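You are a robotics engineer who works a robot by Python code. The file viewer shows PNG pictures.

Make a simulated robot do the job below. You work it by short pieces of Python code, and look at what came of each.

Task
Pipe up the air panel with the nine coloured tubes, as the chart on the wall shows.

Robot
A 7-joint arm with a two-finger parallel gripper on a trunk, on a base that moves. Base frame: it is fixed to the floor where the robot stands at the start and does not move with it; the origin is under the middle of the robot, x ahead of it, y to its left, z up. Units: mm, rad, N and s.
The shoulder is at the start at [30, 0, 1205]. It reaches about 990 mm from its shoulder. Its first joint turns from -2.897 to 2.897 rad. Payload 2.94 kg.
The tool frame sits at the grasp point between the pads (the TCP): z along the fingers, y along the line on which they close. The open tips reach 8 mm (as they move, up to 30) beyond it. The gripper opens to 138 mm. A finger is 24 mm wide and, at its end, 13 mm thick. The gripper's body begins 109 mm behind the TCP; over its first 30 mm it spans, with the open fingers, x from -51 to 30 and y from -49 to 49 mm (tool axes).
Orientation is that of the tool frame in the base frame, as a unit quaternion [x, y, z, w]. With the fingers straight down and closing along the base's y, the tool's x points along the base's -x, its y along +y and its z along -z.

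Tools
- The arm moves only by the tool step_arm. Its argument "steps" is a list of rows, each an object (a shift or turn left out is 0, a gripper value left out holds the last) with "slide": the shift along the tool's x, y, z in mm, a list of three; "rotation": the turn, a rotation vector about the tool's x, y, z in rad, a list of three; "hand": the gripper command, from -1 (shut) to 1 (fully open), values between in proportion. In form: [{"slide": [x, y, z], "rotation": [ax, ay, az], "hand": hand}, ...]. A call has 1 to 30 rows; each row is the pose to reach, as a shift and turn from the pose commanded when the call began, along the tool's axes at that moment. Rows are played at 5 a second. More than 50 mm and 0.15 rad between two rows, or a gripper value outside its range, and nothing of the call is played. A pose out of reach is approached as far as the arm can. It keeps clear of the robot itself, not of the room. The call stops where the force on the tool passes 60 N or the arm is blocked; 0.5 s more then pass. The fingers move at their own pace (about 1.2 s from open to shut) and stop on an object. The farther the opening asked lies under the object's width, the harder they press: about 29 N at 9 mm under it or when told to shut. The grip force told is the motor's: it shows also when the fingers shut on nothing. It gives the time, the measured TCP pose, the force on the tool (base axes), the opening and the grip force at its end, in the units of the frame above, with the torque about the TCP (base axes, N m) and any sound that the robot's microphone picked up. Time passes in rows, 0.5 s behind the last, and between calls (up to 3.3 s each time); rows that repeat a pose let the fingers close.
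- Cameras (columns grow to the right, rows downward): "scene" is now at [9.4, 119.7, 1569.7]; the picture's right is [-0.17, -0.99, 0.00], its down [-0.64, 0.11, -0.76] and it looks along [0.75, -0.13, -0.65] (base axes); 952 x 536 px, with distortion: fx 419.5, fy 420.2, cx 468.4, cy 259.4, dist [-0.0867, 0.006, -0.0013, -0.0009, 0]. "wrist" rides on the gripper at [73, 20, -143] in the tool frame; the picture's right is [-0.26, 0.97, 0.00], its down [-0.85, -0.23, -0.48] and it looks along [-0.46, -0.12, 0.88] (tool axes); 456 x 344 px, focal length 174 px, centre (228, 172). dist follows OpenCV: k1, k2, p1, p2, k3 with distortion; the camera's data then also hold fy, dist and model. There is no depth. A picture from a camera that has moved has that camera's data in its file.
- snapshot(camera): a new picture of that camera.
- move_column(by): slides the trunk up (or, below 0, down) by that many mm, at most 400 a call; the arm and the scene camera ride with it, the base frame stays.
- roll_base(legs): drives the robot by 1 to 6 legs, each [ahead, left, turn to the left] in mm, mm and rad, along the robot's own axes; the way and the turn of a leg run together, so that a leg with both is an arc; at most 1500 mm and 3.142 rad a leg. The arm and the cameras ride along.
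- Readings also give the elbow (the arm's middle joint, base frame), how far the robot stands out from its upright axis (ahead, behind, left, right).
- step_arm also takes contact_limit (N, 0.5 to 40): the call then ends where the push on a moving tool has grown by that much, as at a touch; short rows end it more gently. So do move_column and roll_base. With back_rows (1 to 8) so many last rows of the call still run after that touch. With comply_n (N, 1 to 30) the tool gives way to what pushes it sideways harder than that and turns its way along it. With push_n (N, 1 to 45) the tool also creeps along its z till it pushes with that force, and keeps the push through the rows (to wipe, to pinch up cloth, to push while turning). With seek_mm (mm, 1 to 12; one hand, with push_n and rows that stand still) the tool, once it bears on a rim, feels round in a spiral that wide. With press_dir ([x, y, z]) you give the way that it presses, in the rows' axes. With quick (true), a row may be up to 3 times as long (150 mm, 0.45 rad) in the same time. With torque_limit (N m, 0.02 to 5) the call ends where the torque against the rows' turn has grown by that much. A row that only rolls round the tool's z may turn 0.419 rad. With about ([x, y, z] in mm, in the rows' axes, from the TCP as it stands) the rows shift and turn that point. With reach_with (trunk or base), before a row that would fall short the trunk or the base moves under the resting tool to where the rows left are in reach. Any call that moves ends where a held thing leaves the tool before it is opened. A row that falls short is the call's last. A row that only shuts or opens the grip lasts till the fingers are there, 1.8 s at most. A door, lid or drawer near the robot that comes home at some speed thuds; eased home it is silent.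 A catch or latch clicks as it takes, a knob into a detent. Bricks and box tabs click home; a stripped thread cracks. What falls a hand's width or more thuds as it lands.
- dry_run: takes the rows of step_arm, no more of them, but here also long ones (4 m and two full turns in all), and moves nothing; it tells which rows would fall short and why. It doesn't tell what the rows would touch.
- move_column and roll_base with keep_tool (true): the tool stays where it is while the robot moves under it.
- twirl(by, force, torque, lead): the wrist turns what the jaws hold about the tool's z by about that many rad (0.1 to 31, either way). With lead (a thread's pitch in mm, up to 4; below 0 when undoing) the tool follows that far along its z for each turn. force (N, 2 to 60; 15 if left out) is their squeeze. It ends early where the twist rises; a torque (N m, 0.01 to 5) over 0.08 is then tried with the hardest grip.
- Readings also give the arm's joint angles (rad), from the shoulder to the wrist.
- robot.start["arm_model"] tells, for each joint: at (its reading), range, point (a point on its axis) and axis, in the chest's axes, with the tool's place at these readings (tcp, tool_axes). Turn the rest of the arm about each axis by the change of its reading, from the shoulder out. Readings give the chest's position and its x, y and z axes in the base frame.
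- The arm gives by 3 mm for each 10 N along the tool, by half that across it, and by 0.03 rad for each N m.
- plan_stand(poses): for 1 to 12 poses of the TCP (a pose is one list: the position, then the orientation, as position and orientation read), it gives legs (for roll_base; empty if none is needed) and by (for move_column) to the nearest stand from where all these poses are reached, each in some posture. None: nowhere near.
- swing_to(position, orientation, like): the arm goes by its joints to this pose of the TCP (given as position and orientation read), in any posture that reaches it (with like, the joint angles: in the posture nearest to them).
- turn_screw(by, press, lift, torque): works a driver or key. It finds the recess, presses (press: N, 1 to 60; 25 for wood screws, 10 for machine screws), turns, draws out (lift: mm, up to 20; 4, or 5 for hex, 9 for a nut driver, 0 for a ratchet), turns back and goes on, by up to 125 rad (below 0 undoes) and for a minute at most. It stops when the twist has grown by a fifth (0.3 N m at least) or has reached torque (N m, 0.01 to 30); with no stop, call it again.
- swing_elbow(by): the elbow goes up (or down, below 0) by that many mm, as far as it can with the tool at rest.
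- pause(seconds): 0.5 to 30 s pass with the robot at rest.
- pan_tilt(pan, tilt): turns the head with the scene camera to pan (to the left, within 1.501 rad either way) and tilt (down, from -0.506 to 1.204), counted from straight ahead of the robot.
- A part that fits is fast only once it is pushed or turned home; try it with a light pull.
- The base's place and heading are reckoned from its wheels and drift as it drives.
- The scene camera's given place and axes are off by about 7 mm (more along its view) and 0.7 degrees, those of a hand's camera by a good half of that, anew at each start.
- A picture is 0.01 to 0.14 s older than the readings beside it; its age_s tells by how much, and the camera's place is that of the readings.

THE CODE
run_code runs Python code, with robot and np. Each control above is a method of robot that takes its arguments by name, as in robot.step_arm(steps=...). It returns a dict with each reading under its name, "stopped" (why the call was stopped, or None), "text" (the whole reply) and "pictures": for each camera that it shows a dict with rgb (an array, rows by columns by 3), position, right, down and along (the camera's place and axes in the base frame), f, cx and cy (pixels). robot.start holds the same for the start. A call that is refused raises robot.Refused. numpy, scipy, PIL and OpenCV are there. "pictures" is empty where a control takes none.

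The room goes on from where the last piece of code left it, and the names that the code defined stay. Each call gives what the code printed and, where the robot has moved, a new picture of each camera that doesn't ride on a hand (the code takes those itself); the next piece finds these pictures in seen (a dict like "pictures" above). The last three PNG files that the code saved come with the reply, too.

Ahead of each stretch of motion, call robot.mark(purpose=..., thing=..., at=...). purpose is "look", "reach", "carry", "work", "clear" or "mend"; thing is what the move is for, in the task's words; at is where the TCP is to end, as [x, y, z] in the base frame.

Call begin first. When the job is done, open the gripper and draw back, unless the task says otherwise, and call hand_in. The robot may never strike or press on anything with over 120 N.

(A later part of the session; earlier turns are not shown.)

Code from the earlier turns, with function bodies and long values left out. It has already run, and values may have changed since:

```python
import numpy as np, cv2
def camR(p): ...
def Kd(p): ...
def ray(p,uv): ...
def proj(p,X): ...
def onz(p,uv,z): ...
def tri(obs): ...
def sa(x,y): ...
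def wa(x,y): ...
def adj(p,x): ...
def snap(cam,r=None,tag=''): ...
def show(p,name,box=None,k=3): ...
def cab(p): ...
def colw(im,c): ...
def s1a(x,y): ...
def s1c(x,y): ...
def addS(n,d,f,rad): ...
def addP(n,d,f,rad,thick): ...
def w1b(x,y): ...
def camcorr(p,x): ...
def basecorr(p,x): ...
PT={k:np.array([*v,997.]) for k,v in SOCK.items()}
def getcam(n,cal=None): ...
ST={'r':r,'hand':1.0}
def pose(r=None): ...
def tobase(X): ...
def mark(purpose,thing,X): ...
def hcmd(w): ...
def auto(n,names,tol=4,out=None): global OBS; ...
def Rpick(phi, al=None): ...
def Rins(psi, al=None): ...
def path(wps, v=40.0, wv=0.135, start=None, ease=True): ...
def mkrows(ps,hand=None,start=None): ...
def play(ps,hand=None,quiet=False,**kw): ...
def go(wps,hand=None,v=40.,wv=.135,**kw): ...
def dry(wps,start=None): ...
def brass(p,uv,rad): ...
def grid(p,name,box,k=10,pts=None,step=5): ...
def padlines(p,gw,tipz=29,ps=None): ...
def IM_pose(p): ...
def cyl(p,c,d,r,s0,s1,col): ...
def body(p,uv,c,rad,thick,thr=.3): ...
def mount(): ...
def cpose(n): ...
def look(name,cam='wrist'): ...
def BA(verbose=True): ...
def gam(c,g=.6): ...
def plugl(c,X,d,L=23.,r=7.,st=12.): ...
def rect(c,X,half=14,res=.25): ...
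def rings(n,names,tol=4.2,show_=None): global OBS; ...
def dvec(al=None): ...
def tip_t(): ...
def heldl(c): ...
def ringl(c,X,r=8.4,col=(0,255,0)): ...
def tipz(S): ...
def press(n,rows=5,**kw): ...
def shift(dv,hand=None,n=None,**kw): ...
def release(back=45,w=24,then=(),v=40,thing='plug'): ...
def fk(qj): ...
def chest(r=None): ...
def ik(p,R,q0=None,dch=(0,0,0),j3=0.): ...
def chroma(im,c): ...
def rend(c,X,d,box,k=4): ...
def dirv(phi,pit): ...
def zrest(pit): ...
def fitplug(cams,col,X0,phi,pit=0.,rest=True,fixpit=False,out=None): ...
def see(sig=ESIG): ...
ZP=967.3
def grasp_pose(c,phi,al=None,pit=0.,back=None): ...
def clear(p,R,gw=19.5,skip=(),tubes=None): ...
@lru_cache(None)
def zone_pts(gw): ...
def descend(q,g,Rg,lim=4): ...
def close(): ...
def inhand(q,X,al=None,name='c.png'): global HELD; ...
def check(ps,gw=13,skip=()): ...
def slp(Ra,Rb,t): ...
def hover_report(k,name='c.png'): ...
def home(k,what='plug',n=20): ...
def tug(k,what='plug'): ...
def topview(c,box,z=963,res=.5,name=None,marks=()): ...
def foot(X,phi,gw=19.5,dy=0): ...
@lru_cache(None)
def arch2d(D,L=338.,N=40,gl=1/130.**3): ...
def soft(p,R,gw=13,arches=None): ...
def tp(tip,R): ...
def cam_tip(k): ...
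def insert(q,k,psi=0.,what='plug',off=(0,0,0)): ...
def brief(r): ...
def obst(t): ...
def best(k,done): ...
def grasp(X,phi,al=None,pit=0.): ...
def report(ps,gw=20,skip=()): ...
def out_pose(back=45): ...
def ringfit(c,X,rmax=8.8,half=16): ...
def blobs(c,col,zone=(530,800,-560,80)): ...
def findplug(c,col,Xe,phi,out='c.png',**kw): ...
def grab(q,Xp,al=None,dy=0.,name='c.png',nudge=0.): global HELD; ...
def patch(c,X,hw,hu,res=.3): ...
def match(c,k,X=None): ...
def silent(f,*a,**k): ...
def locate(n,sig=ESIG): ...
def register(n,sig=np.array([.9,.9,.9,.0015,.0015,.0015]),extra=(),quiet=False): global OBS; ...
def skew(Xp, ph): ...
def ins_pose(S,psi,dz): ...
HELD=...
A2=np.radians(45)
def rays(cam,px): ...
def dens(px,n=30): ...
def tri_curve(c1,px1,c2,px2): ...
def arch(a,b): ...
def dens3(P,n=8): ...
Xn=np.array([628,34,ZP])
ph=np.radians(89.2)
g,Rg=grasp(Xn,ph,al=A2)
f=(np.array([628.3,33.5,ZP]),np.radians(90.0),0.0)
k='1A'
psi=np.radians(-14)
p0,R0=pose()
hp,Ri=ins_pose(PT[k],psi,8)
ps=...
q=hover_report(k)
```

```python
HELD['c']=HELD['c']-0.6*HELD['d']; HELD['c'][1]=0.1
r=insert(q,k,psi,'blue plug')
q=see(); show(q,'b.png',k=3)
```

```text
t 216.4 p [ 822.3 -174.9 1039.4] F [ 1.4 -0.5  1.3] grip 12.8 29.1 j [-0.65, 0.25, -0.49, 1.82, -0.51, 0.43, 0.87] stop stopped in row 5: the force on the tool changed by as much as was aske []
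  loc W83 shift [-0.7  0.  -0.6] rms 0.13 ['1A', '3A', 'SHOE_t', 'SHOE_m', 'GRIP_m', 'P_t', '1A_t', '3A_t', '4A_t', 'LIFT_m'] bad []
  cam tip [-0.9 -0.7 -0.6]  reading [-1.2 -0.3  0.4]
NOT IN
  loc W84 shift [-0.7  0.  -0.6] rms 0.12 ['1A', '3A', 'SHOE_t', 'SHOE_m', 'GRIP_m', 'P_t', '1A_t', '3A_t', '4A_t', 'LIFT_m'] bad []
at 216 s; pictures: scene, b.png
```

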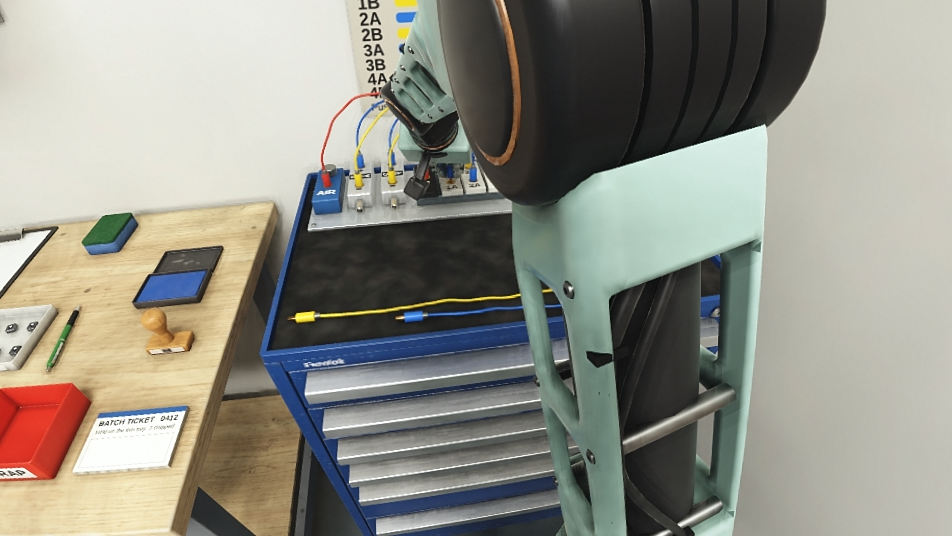

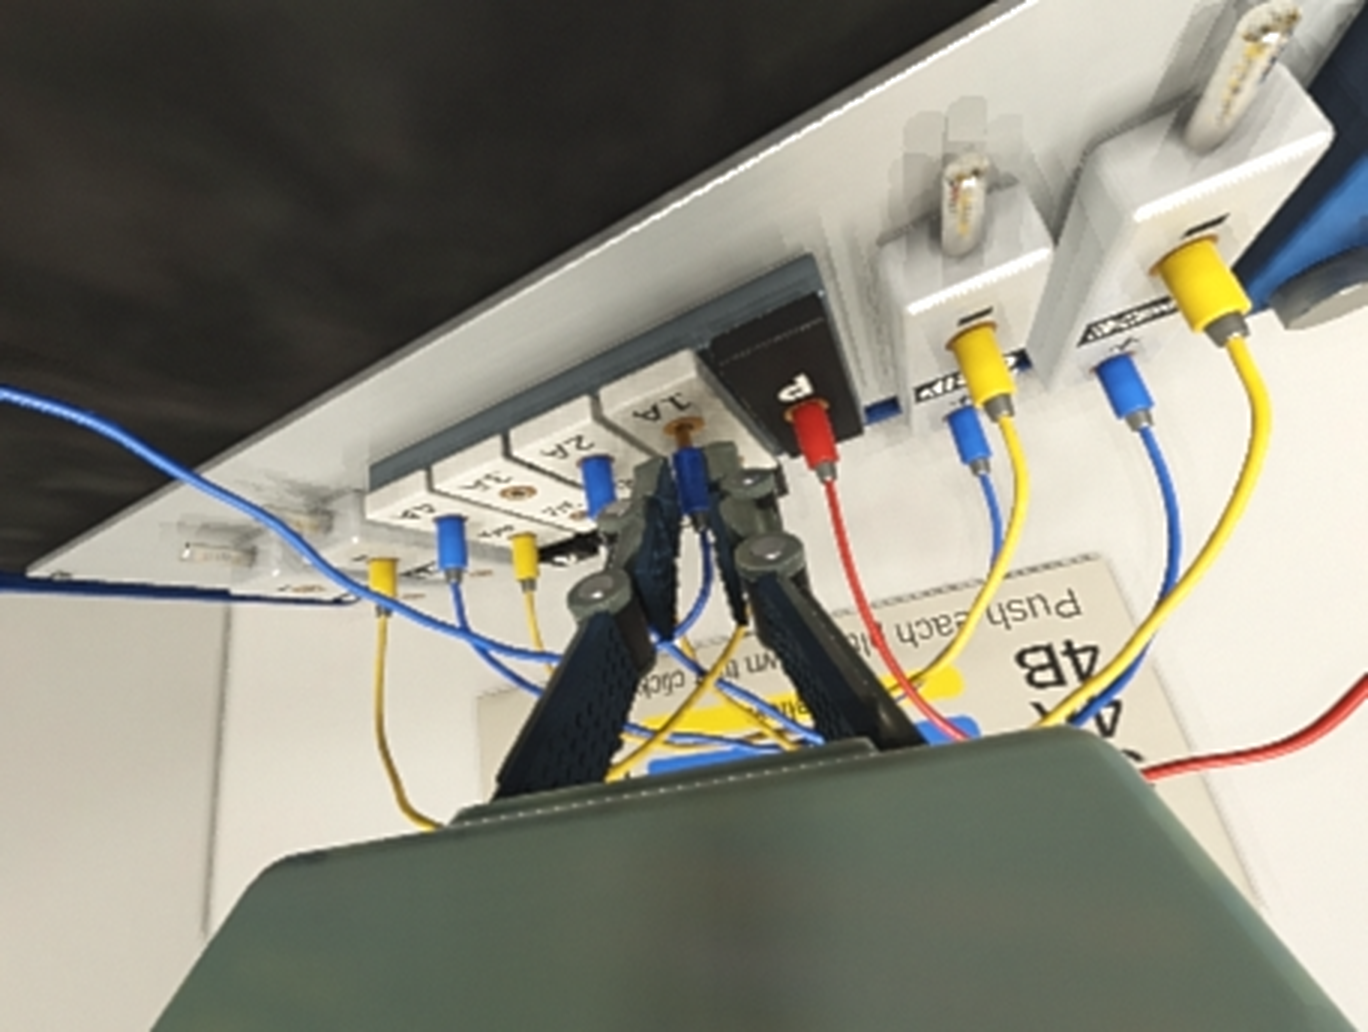

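```python
q=hover_report(k)
qs=[see() for i in range(3)]
av=dict(q); av['rgb']=np.mean([x['rgb'].astype(float) for x in qs+[q]],axis=0).astype(np.uint8)
grid(gam(av,0.8),'b.png',(212,128,244,158),28)
print(ST['r']['text'])
```

```text
loc W85 shift [-0.6  0.  -0.6] rms 0.12 ['1A', '3A', 'SHOE_t', 'SHOE_m', 'GRIP_m', 'P_t', '1A_t', '3A_t', '4A_t', 'LIFT_m'] bad []
  tip-socket [-0.9 -0.7 -0.6] axis [   0.1    0.1 -100. ]
  loc W86 shift [-0.7  0.  -0.6] rms 0.12 ['1A', '3A', 'SHOE_t', 'SHOE_m', 'GRIP_m', 'P_t', '1A_t', '3A_t', '4A_t', 'LIFT_m'] bad []
  loc W87 shift [-0.6  0.  -0.6] rms 0.12 ['1A', '3A', 'SHOE_t', 'SHOE_m', 'GRIP_m', 'P_t', '1A_t', '3A_t', '4A_t', 'LIFT_m'] bad []
  loc W88 shift [-0.6  0.  -0.6] rms 0.12 ['1A', '3A', 'SHOE_t', 'SHOE_m', 'GRIP_m', 'P_t', '1A_t', '3A_t', '4A_t', 'LIFT_m'] bad []
time: 216.4
position: [832.4, 117.7, 1039.4]
orientation: [-0.046, 0.922, 0.02, 0.383]
contact_force: [1.5, 0.0, 1.3]
wrist_torque: [0.01, -0.06, -0.01]
grip_width: 12.8
grip_force: 29.1
joint angles: [-0.653, 0.251, -0.494, 1.815, -0.513, 0.433, 0.866]
elbow: [349.5, -56.1, 1356.9]
joints allow a turn about the tool's z of: [3.491, -4.189]
trunk travel left (down, up): [-236.0, 218.0]
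robot x, y, heading: [244.4, -156.4, 0.352]
stands out: [679.0, 283.0, 283.0, 283.0]
chest position: [243.6, -155.6, 1015.5]
chest axes: [[0.9377, 0.3474, 0.0001], [-0.3474, 0.9377, 0.0], [-0.0001, 0.0, 1.0]]
head pan, tilt: [-0.169, 0.71]
stopped in row 5: the force on the tool changed by as much as was asked; the commanded pose now lies on the row's line, as far along as the tool got
at 216 s; pictures: c.png, b.png
```

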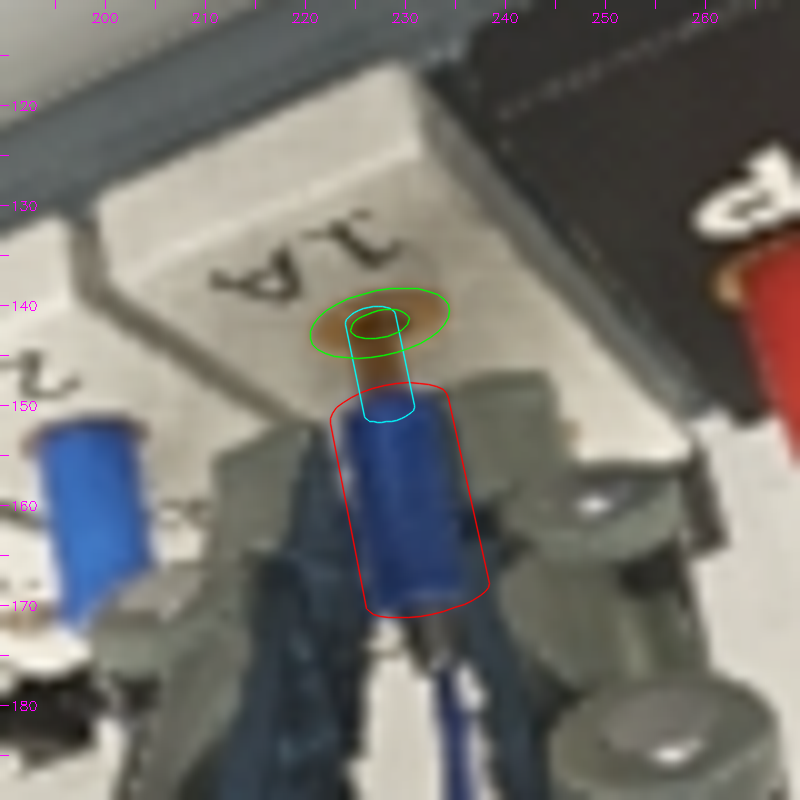

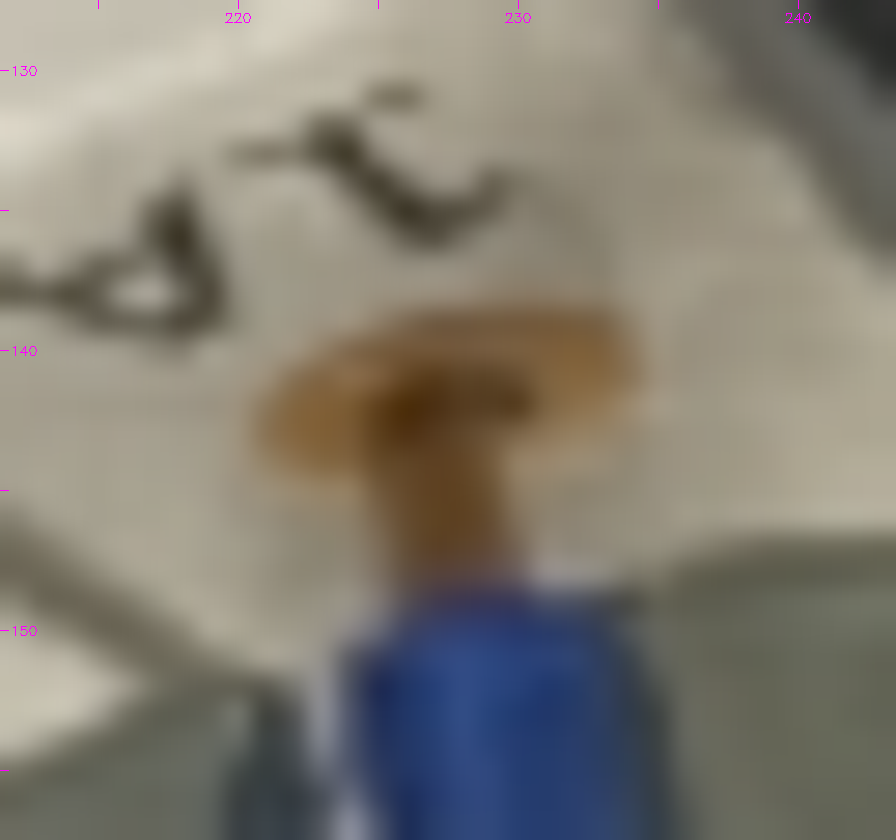

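```python
mark('work','press the blue plug into 1A',PT[k]+[-22,5,32])
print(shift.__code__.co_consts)
shift([[1.3,0.6,0.6],[1.5,0.7,-1.0],[1.5,0.7,-4],[1.5,0.7,-7],[1.5,0.7,-9]],contact_limit=6)
q=hover_report(k)
```

```text
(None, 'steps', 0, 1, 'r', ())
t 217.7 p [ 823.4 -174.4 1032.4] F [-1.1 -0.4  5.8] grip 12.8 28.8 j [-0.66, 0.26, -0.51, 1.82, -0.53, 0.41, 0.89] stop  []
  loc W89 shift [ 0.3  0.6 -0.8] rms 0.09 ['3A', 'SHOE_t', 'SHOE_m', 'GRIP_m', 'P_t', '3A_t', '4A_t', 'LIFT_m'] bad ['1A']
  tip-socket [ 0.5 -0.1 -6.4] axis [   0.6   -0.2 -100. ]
at 218 s; pictures: scene, c.png
```

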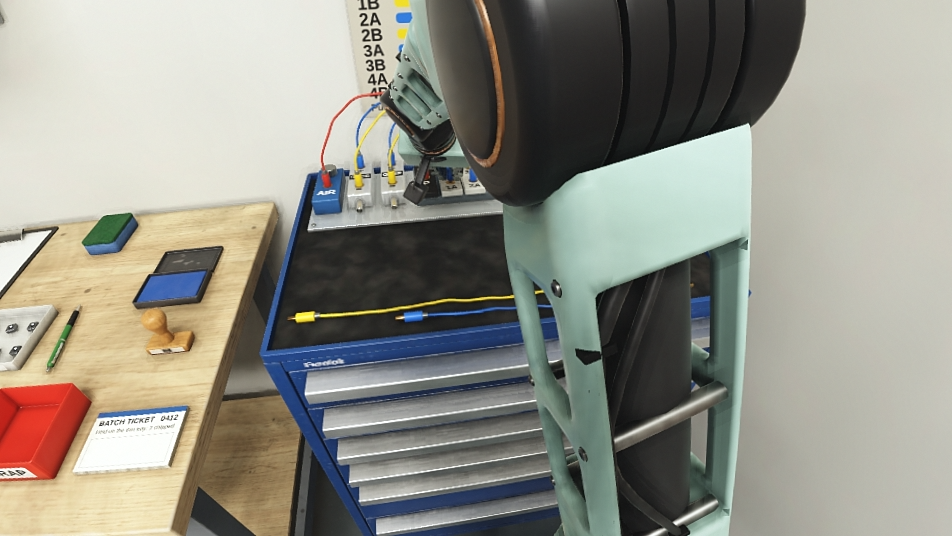

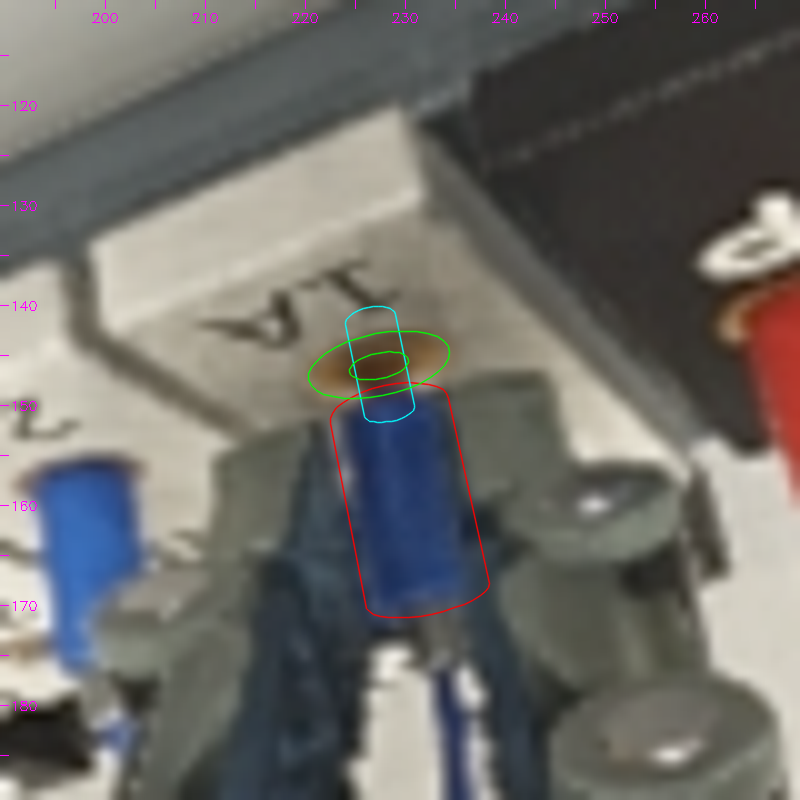

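```python
r=home(k,'blue plug')
q=see(); show(q,'b.png',k=3)
```

```text
t 219.5 p [ 822.5 -173.4 1026.7] F [-1.6 -2.2 19.4] grip 12.8 29.1 j [-0.7, 0.27, -0.54, 1.85, -0.57, 0.37, 0.95] stop  ['mean force: [-0.86, -1.91, 14.32]', 'heard: snap']
  tip [  0.2   1.  -11.7]
t 220.2 p [ 823.1 -173.9 1027.6] F [  1.4  -0.1 -10.7] grip 12.8 28.8 j [-0.65, 0.27, -0.49, 1.82, -0.51, 0.43, 0.87] stop  []
  tip [ -1.1   0.6 -11.7] Fz -10.7
HOLDS
  loc W90 shift [-0.   0.3 -1.6] rms 0.09 ['3A', 'SHOE_t', 'SHOE_m', 'GRIP_m', 'P_t', '3A_t', '4A_t'] bad []
at 220 s; pictures: scene, b.png
```

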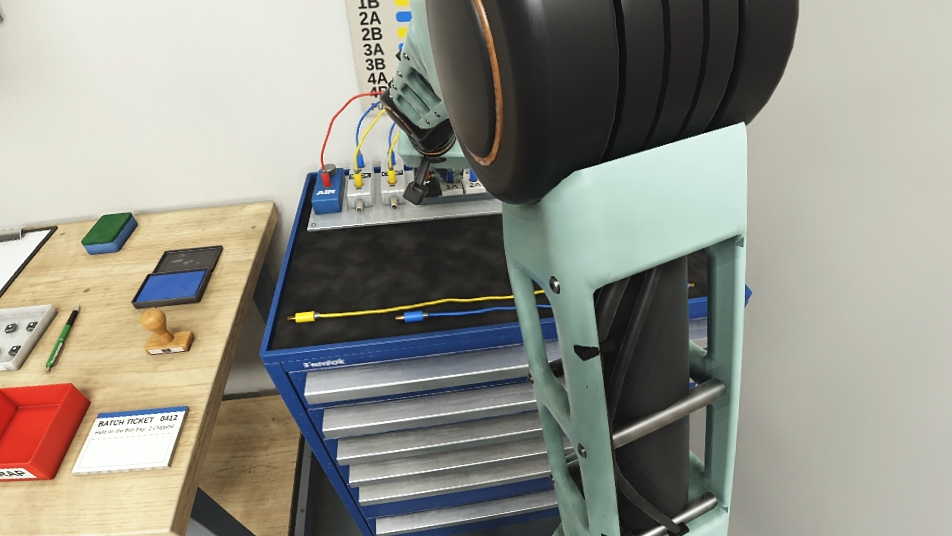

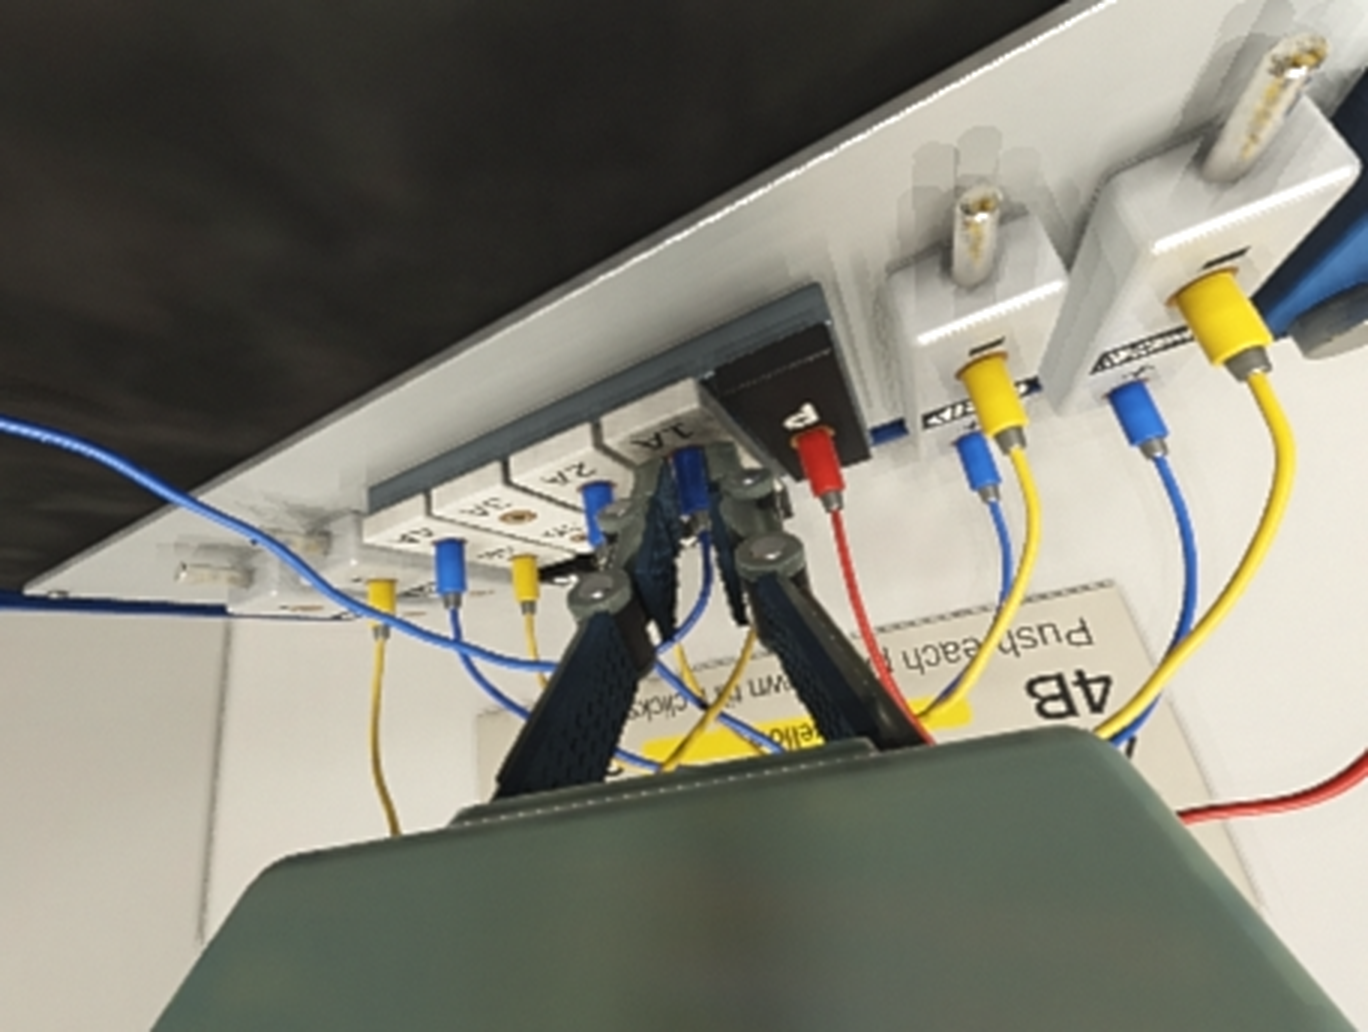

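```python
Xe=np.array([622,-378,ZP]); phe=np.radians(-128)
A3=np.radians(45)
g,Rg=grasp(Xe,phe,al=A3)
out,R=out_pose(55)
ps=path([(out,R),(np.array([725,-185,1105.]),slp(R,Rg,.2)),(np.array([665,-275,1115.]),slp(R,Rg,.62)),(g+[0,0,55],Rg)],v=40)
for a,b in ps: print(np.round(a), np.round(b[:,2],2), np.round(b[:,0],2))
report(ps+[(g,Rg)])
print(robot.dry_run(steps=mkrows(ps[:30]))['text'])
print(ik(g,Rg))
print(ik(g+[0,0,55],Rg))
```

```text
[ 808. -168. 1047.] [ 0.7 -0.2 -0.7] [-0.7  0.2 -0.7]
[ 782. -164. 1074.] [ 0.7 -0.2 -0.7] [-0.7  0.2 -0.7]
[ 757. -170. 1091.] [ 0.6 -0.2 -0.8] [-0.8  0.1 -0.6]
[ 734. -180. 1102.] [ 0.5 -0.2 -0.8] [-0.9  0.  -0.5]
[ 718. -190. 1107.] [ 0.4 -0.2 -0.9] [-0.9 -0.1 -0.4]
[ 705. -204. 1109.] [ 0.3 -0.2 -0.9] [-0.9 -0.1 -0.3]
[ 693. -220. 1112.] [ 0.2 -0.2 -1. ] [-1.  -0.2 -0.2]
[ 683. -237. 1113.] [ 0.1 -0.2 -1. ] [-1.  -0.3 -0.1]
[ 674. -255. 1115.] [ 0.  -0.2 -1. ] [-0.9 -0.3  0.1]
[ 666. -273. 1115.] [-0.1 -0.3 -1. ] [-0.9 -0.4  0.2]
[ 658. -290. 1112.] [-0.2 -0.3 -0.9] [-0.8 -0.5  0.3]
[ 651. -307. 1102.] [-0.2 -0.4 -0.9] [-0.8 -0.5  0.4]
[ 645. -324. 1088.] [-0.3 -0.4 -0.8] [-0.7 -0.5  0.5]
[ 639. -342. 1069.] [-0.4 -0.5 -0.8] [-0.6 -0.6  0.6]
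[ 635. -356. 1052.] [-0.4 -0.5 -0.7] [-0.5 -0.6  0.7]
[ 634. -363. 1044.] [-0.4 -0.6 -0.7] [-0.4 -0.6  0.7]
  clear {'tip': (12.5, '1A'), 'finger': (14.3, 'top'), 'body': (65.9, 'top'), 'cam': (105.8, 'top'), 'wrist': (97.1, '4A')}
  soft [27, 47, 70, 82, 94, 102, 108, 115, 121, 126, 118, 104, 91, 77, 56, 47, 31]
every row is in reach
([-0.03, 0.55, -0.0, 1.48, -0.58, 1.67, -0.76], 0.0)
([-0.03, 0.5, -0.0, 1.39, -0.59, 1.78, -0.84], 0.0)
at 220 s; pictures: scene
```

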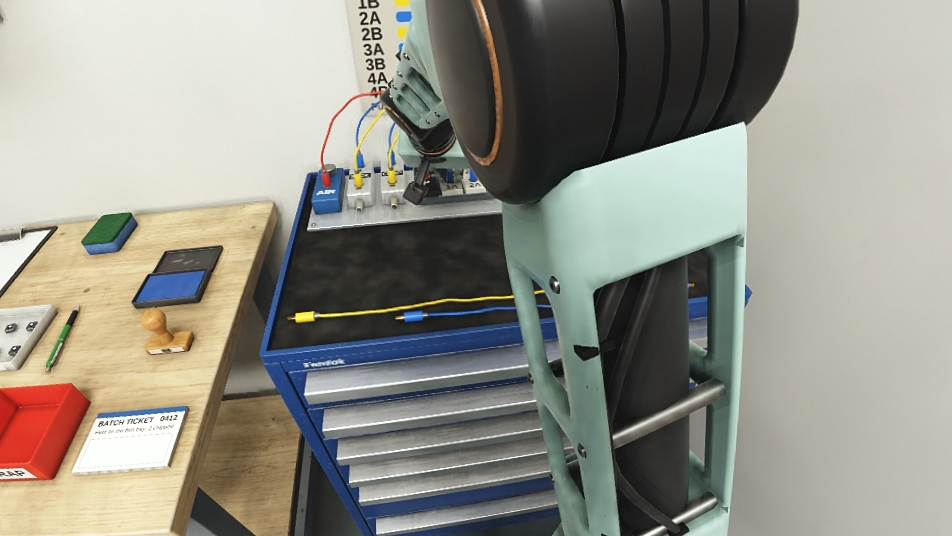

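```python
release(thing='blue plug in 1A',w=21)
mark('reach','free end of the blue tube',g)
play(ps,20.5)
q=see(); show(q,'b.png',k=3)
c=look('S91','scene')
```

```text
t 225.3 p [ 634.1 -363.2 1045.8] F [-0.5 -0.   0.2] grip 21.0 0.0 j [-0.36, 0.54, -0.49, 1.39, -0.42, 1.69, -0.99] stop  []
  loc W91 shift [ 0.4  1.  -0.4] rms 0.04 ['STOP-', 'STOP+', 'STOP_m'] bad []
at 225 s; pictures: scene, b.png
```

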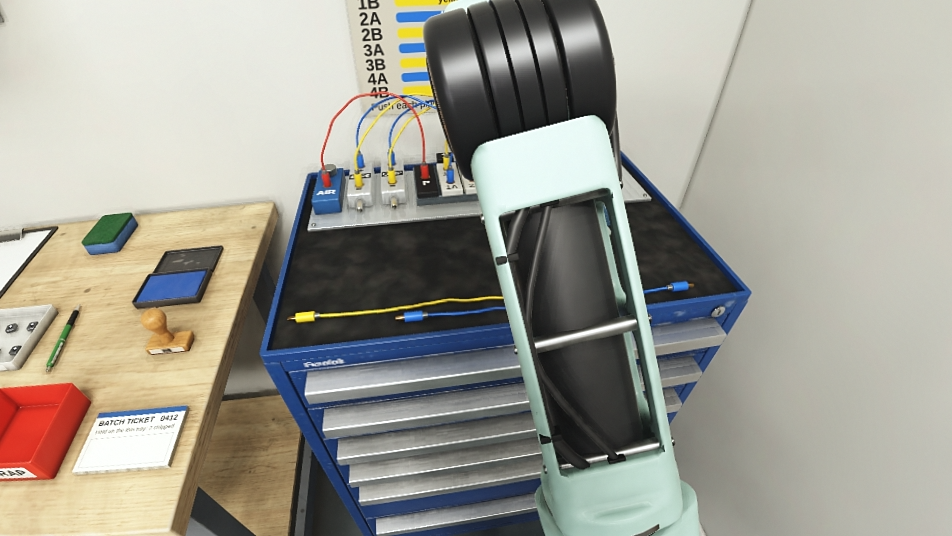

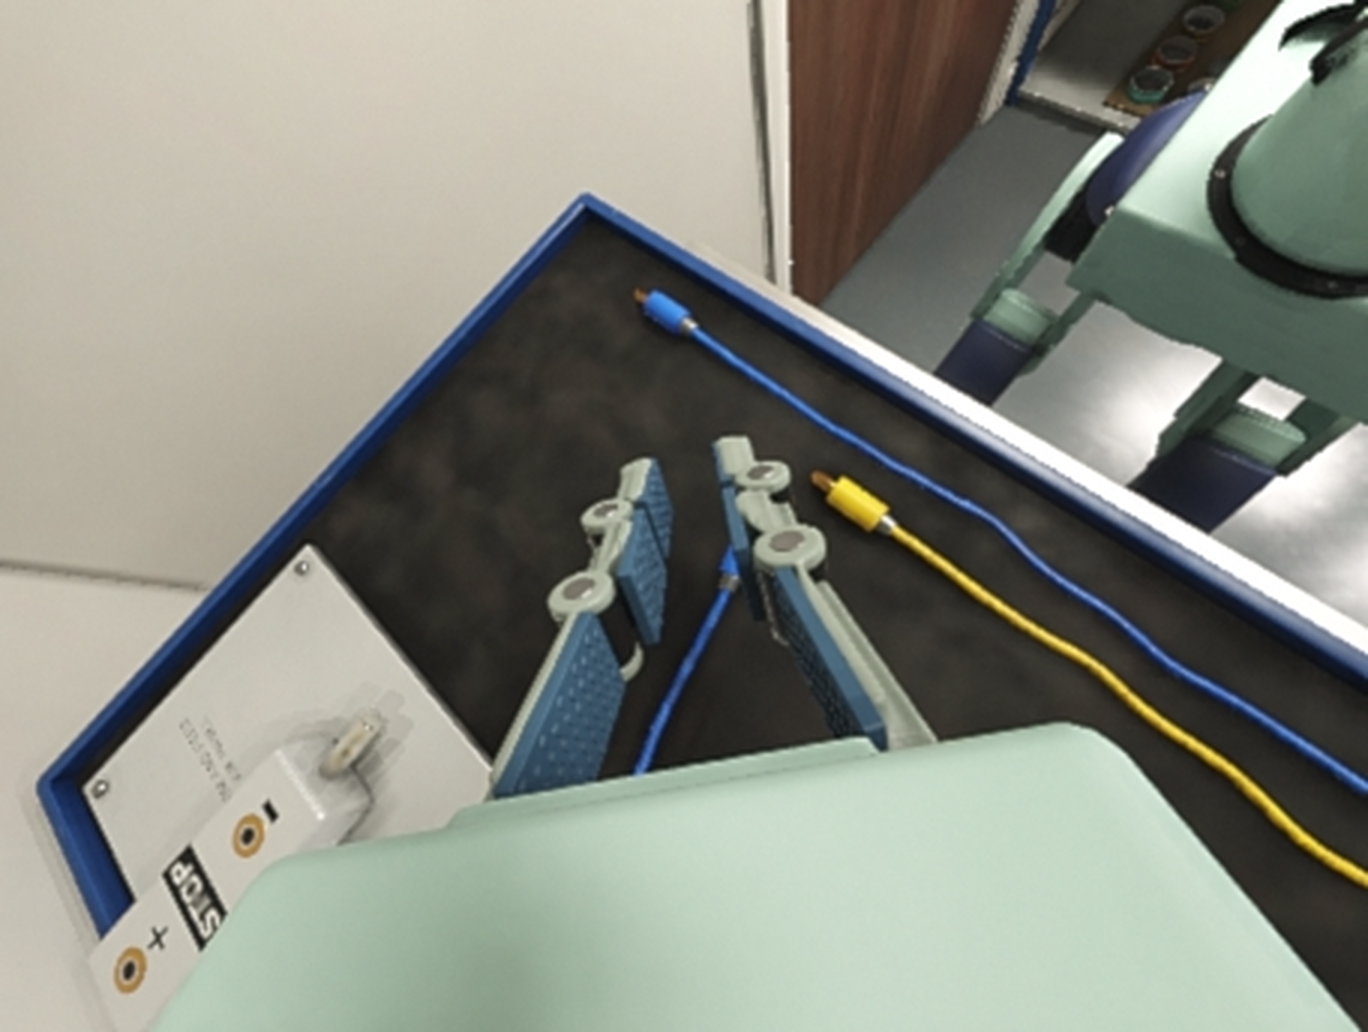

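```python
qs=[see() for i in range(2)]
av=dict(q); av['rgb']=np.mean([x['rgb'].astype(float) for x in qs+[q]],axis=0).astype(np.uint8)
grid(gam(av,0.7),'b.png',(205,140,285,265),8)
for px in [(243.3,194.3),(245,185),(238,204),(233,214),(222,236),(214,257)]:
    print(px,np.round(onz(q,np.array([px]),ZP),1), np.round(onz(q,np.array([px]),ZP+20),1))
show(c,'a.png',box=(520,160,720,340),k=6)
```

```text
loc W92 shift [ 0.4  1.  -0.4] rms 0.04 ['STOP-', 'STOP+', 'STOP_m'] bad []
  loc W93 shift [ 0.4  1.  -0.4] rms 0.03 ['STOP-', 'STOP+', 'STOP_m'] bad []
(243.3, 194.3) [ 642.3 -354.4  967.3] [ 642.9 -350.9  987.3]
(245, 185) [ 630.8 -361.   967.3] [ 632.3 -357.   987.3]
(238, 204) [ 657.2 -351.4  967.3] [ 656.5 -348.2  987.3]
(233, 214) [ 671.9 -347.9  967.3] [ 670.  -345.   987.3]
(222, 236) [ 703.2 -340.4  967.3] [ 698.7 -338.1  987.3]
(214, 257) [ 729.8 -331.   967.3] [ 723.1 -329.5  987.3]
at 225 s; pictures: b.png, a.png
```

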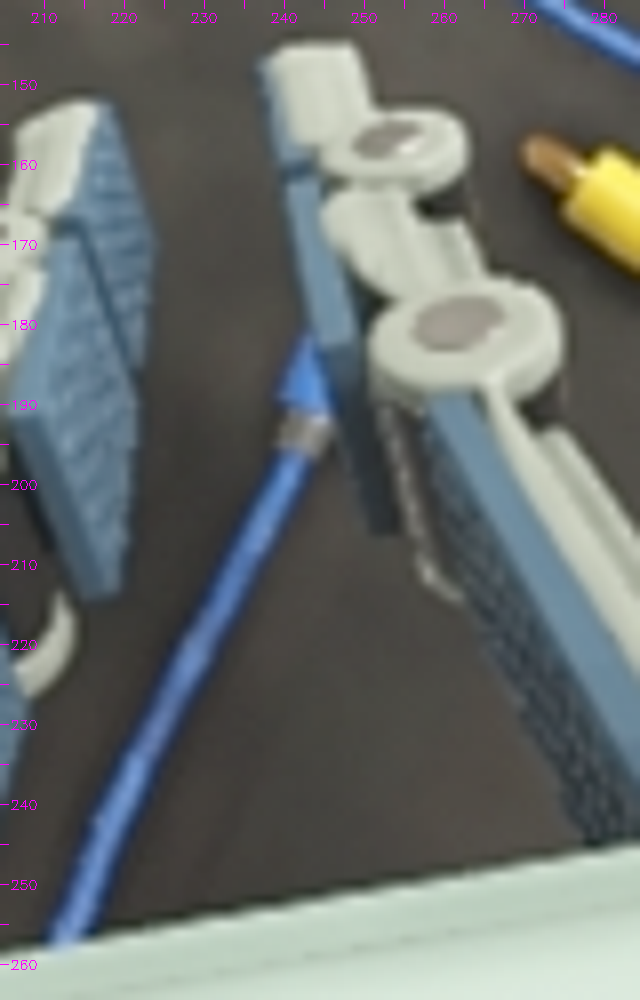

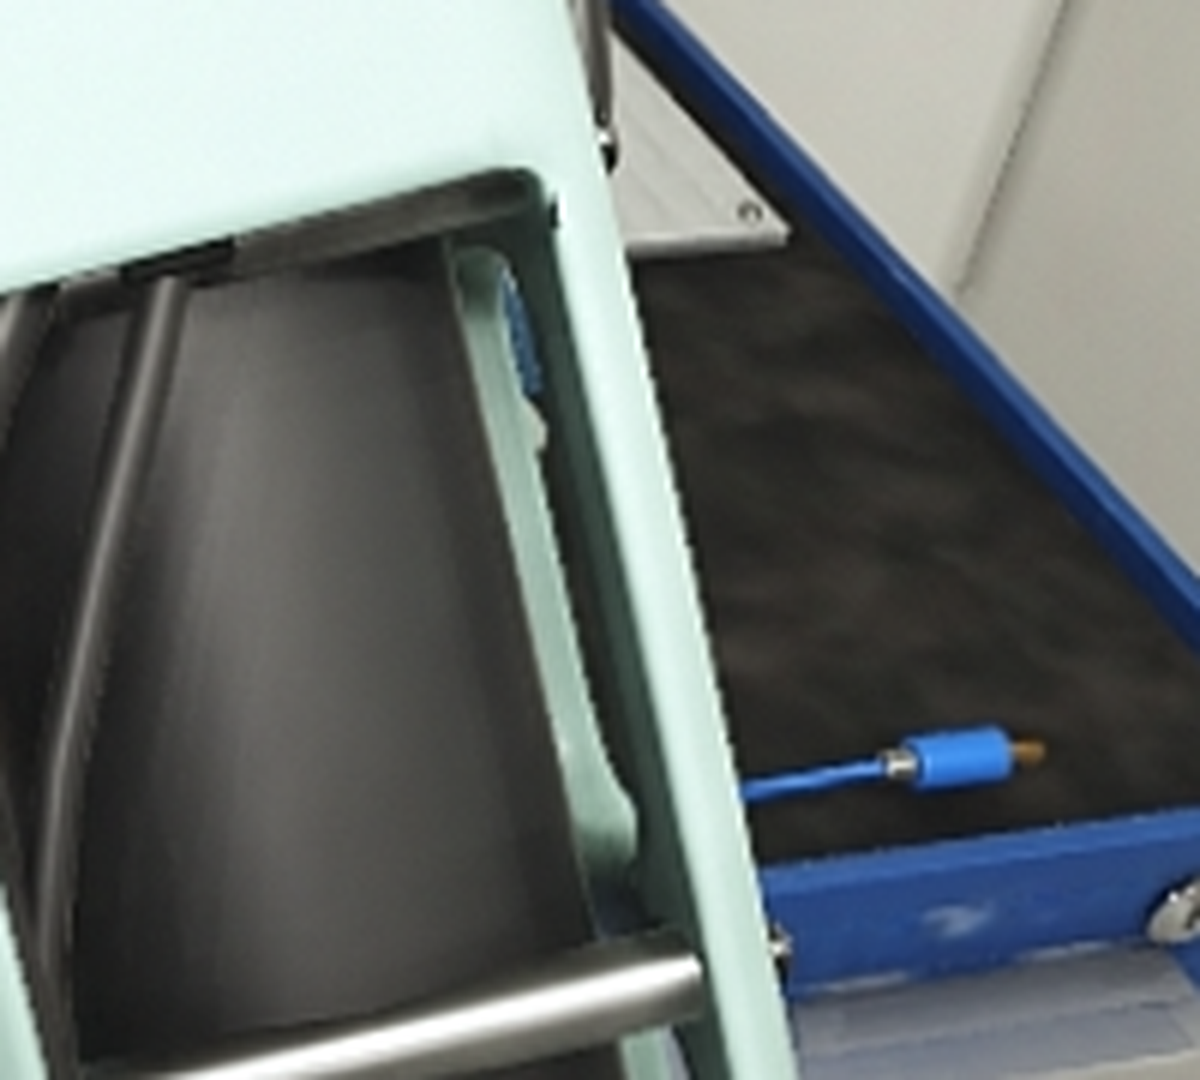

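```python
Xe=np.array([628.3,-359.3,ZP]); phe=np.radians(-161)
grid(gam(av,0.7),'b.png',(225,160,265,215),14,plugl(q,Xe,dirv(phe,0)))
for al in (45,47,49):
    g,Rg=grasp(Xe,phe,al=np.radians(al))
    print(al,ik(g,Rg),ik(g+[0,0,21],Rg)); report([(g+[0,0,21],Rg),(g,Rg)])
    ps=path([(g+[0,0,21],Rg)],v=25)
    print(robot.dry_run(steps=mkrows(ps+[(g,Rg)]))['text'])
```

```text
45 ([0.09, 0.79, -0.03, 1.06, -0.32, 2.01, -0.47], 0.0) ([-0.23, 0.86, -0.7, 1.03, -0.0, 2.01, -0.76], 1.2)
  clear {'tip': (159.5, 'valves'), 'finger': (14.3, 'top'), 'body': (63.3, '4A'), 'cam': (144.6, '4A'), 'wrist': (60.2, 'wall')}
  soft [2, -1]
every row is in reach
47 ([0.11, 0.76, -0.0, 1.09, -0.32, 1.98, -0.45], 0.0) ([0.02, 0.76, -0.17, 1.05, -0.25, 2.01, -0.54], 0.0)
  clear {'tip': (159.7, 'valves'), 'finger': (15.0, 'top'), 'body': (69.1, 'valves'), 'cam': (151.0, '4A'), 'wrist': (67.4, 'wall')}
  soft [10, -1]
every row is in reach
49 ([0.11, 0.74, -0.0, 1.12, -0.3, 1.94, -0.45], 0.0) ([0.11, 0.72, -0.0, 1.08, -0.31, 1.99, -0.47], 0.0)
  clear {'tip': (160.0, 'valves'), 'finger': (15.7, 'top'), 'body': (73.9, 'valves'), 'cam': (157.2, '4A'), 'wrist': (74.9, 'wall')}
  soft [17, 5]
every row is in reach
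at 225 s; pictures: scene, b.png
```

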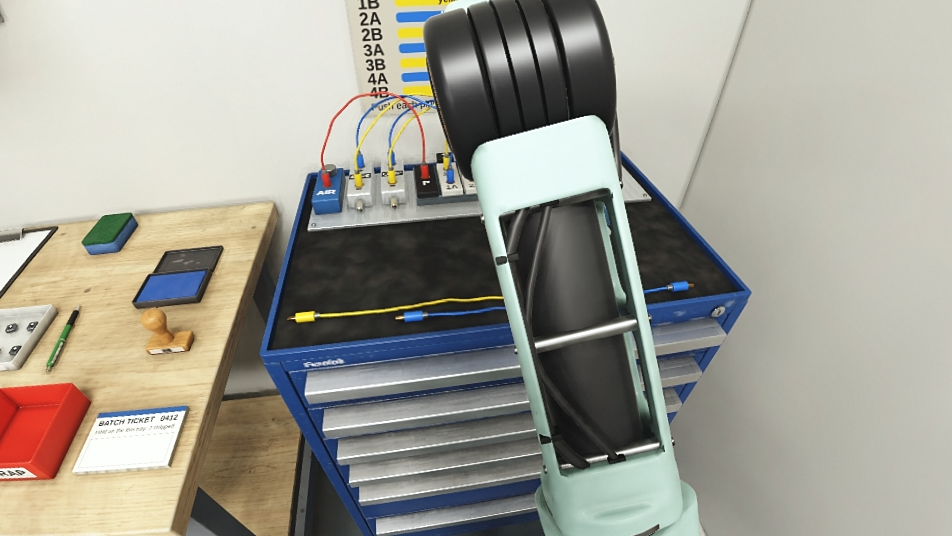

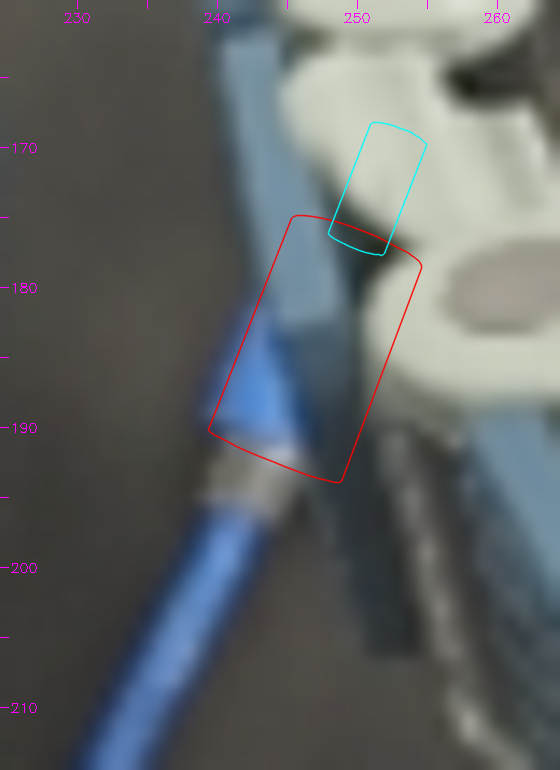

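```python
H0=dict(HELD)
for al in (49,):
    g,Rg=grasp(Xe,phe,al=np.radians(al))
    HELD['c']=Rg.T@(Xe-g-[0,0,1]); HELD['d']=Rg.T@dirv(phe,0)
    print(HELD)
    for pd in (25,32,38,45,52,60):
        for dz in (8,-11.5):
            hp_,Ri_=ins_pose(PT['LIFT+'],np.radians(pd),dz)
            print(al,pd,dz,{a:round(b) for a,b in soft(hp_,Ri_).items() if b<60}, ik(hp_,Ri_)); check([(hp_,Ri_)])
HELD.update(H0)
```

```text
{'c': array([-1.5, -0. , 29.5]), 'd': array([ 0.8, -0. ,  0.7])}
49 25 8 {'GRIP-/4B': 51, '1B/LIFT-': 8} ([0.44, 0.59, 0.0, 1.28, 0.87, 0.85, -1.33], 0.0)
  clear {'tip': (22.3, 'cylR'), 'finger': (25.1, 'LIFT-'), 'body': (87.3, 'LIFT-'), 'cam': (90.3, 'top'), 'wrist': (136.3, 'wall')}
49 25 -11.5 {'GRIP-/4B': 49, '1B/LIFT-': 2} ([0.44, 0.61, 0.0, 1.31, 0.91, 0.82, -1.38], 0.0)
  clear {'tip': (2.8, 'cylR'), 'finger': (10.4, 'LIFT-'), 'body': (73.8, 'LIFT-'), 'cam': (70.8, 'top'), 'wrist': (126.7, 'cylR')}
49 32 8 {'GRIP-/4B': 54, '1B/LIFT-': 14} ([0.47, 0.66, 0.0, 1.16, 0.87, 0.99, -1.4], 0.0)
  clear {'tip': (22.3, 'cylR'), 'finger': (23.8, 'LIFT-'), 'body': (84.7, 'wall'), 'cam': (86.0, 'cylR'), 'wrist': (123.8, 'wall')}
49 32 -11.5 {'GRIP-/4B': 52, '1B/LIFT-': 9} ([0.47, 0.68, 0.0, 1.19, 0.9, 0.96, -1.44], 0.0)
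  clear {'tip': (2.8, 'cylR'), 'finger': (10.6, 'LIFT-'), 'body': (77.0, 'LIFT-'), 'cam': (70.8, 'top'), 'wrist': (123.8, 'wall')}
49 38 8 {'GRIP-/4B': 56, '1B/LIFT-': 18} ([0.49, 0.74, 0.0, 1.03, 0.87, 1.12, -1.44], 0.0)
  clear {'tip': (22.3, 'cylR'), 'finger': (23.8, 'LIFT-'), 'body': (75.6, 'wall'), 'cam': (83.1, 'cylR'), 'wrist': (112.1, 'wall')}
49 38 -11.5 {'GRIP-/4B': 54, '1B/LIFT-': 15} ([0.49, 0.75, 0.0, 1.07, 0.89, 1.09, -1.48], 0.0)
  clear {'tip': (2.8, 'cylR'), 'finger': (13.3, 'LIFT-'), 'body': (75.6, 'wall'), 'cam': (70.0, 'cylR'), 'wrist': (112.1, 'wall')}
49 45 8 {'GRIP-/4B': 56, '1B/LIFT-': 23} ([0.5, 0.85, 0.0, 0.84, 0.86, 1.28, -1.46], 0.0)
  clear {'tip': (22.3, 'cylR'), 'finger': (25.0, 'LIFT-'), 'body': (64.6, 'wall'), 'cam': (83.2, 'cylR'), 'wrist': (97.5, 'wall')}
49 45 -11.5 {'GRIP-/4B': 57, '1B/LIFT-': 22} ([0.5, 0.85, 0.0, 0.89, 0.87, 1.25, -1.51], 0.0)
  clear {'tip': (2.8, 'cylR'), 'finger': (17.6, 'LIFT-'), 'body': (64.6, 'wall'), 'cam': (70.0, 'cylR'), 'wrist': (97.5, 'wall')}
49 52 8 {'GRIP-/4B': 56, '1B/LIFT-': 27} ([0.51, 1.0, 0.0, 0.54, 0.85, 1.47, -1.45], 0.0)
  clear {'tip': (22.3, 'cylR'), 'finger': (27.2, 'LIFT-'), 'body': (53.3, 'wall'), 'cam': (84.7, 'cylR'), 'wrist': (82.1, 'wall')}
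49 52 -11.5 {'GRIP-/4B': 57, '1B/LIFT-': 27} ([0.51, 0.99, 0.0, 0.62, 0.85, 1.43, -1.5], 0.0)
  clear {'tip': (2.8, 'cylR'), 'finger': (21.0, 'cylR'), 'body': (53.3, 'wall'), 'cam': (70.8, 'top'), 'wrist': (82.1, 'wall')}
49 60 8 {'GRIP-/4B': 57, '1B/LIFT-': 33} ([0.53, 1.19, 0.15, 0.19, 0.72, 1.65, -1.41], 14.6)
  clear {'tip': (22.3, 'cylR'), 'finger': (25.4, 'wall'), 'body': (40.2, 'wall'), 'cam': (88.3, 'cylR'), 'wrist': (63.8, 'wall')}
49 60 -11.5 {'GRIP-/4B': 58, '1B/LIFT-': 33} ([0.53, 1.21, 0.1, 0.19, 0.76, 1.64, -1.43], 10.7)
  clear {'tip': (2.8, 'cylR'), 'finger': (21.0, 'cylR'), 'body': (40.2, 'wall'), 'cam': (70.8, 'top'), 'wrist': (63.8, 'wall')}
at 225 s; pictures: none, as the robot has not moved
```

```python
A3=np.radians(49)
Xe=np.array([628.0,-359.5,ZP]); phe=np.radians(-160.5)
g,Rg=grasp(Xe,phe,al=A3)
p,R=pose()
ps=path([((p+g+[0,0,21])/2+[0,0,4],slp(R,Rg,.6)),(g+[0,0,21],Rg)],v=25); report(ps)
mark('reach','free end of the blue tube',g)
play(ps,21)
q=see(); show(q,'b.png',k=3)
f=fitplug([q],'b',Xe,phe,0.0,fixpit=True,out='c.png'); print(f, np.degrees(f[1]))
```

```text
clear {'tip': (160.5, 'valves'), 'finger': (36.7, 'top'), 'body': (88.5, 'valves'), 'cam': (171.9, '4A'), 'wrist': (75.6, 'wall')}
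  soft [44, 34, 29, 24, 21, 17]
t 227.0 p [ 645.7 -354.  1011.2] F [-0.7 -0.6 -0.9] grip 21.0 0.0 j [-0.17, 0.77, -0.53, 1.08, -0.07, 1.95, -0.68] stop  []
  loc W94 shift [0. 0. 0.] rms None [] bad []
plug b [ 626.9 -359.3  967.3] phi -161.4 pitch 0.0 cost 133.1
(array([ 626.9, -359.3,  967.3]), np.float64(-2.8167543008736278), 0.0) -161.38813336538172
at 227 s; pictures: scene, b.png, c.png
```

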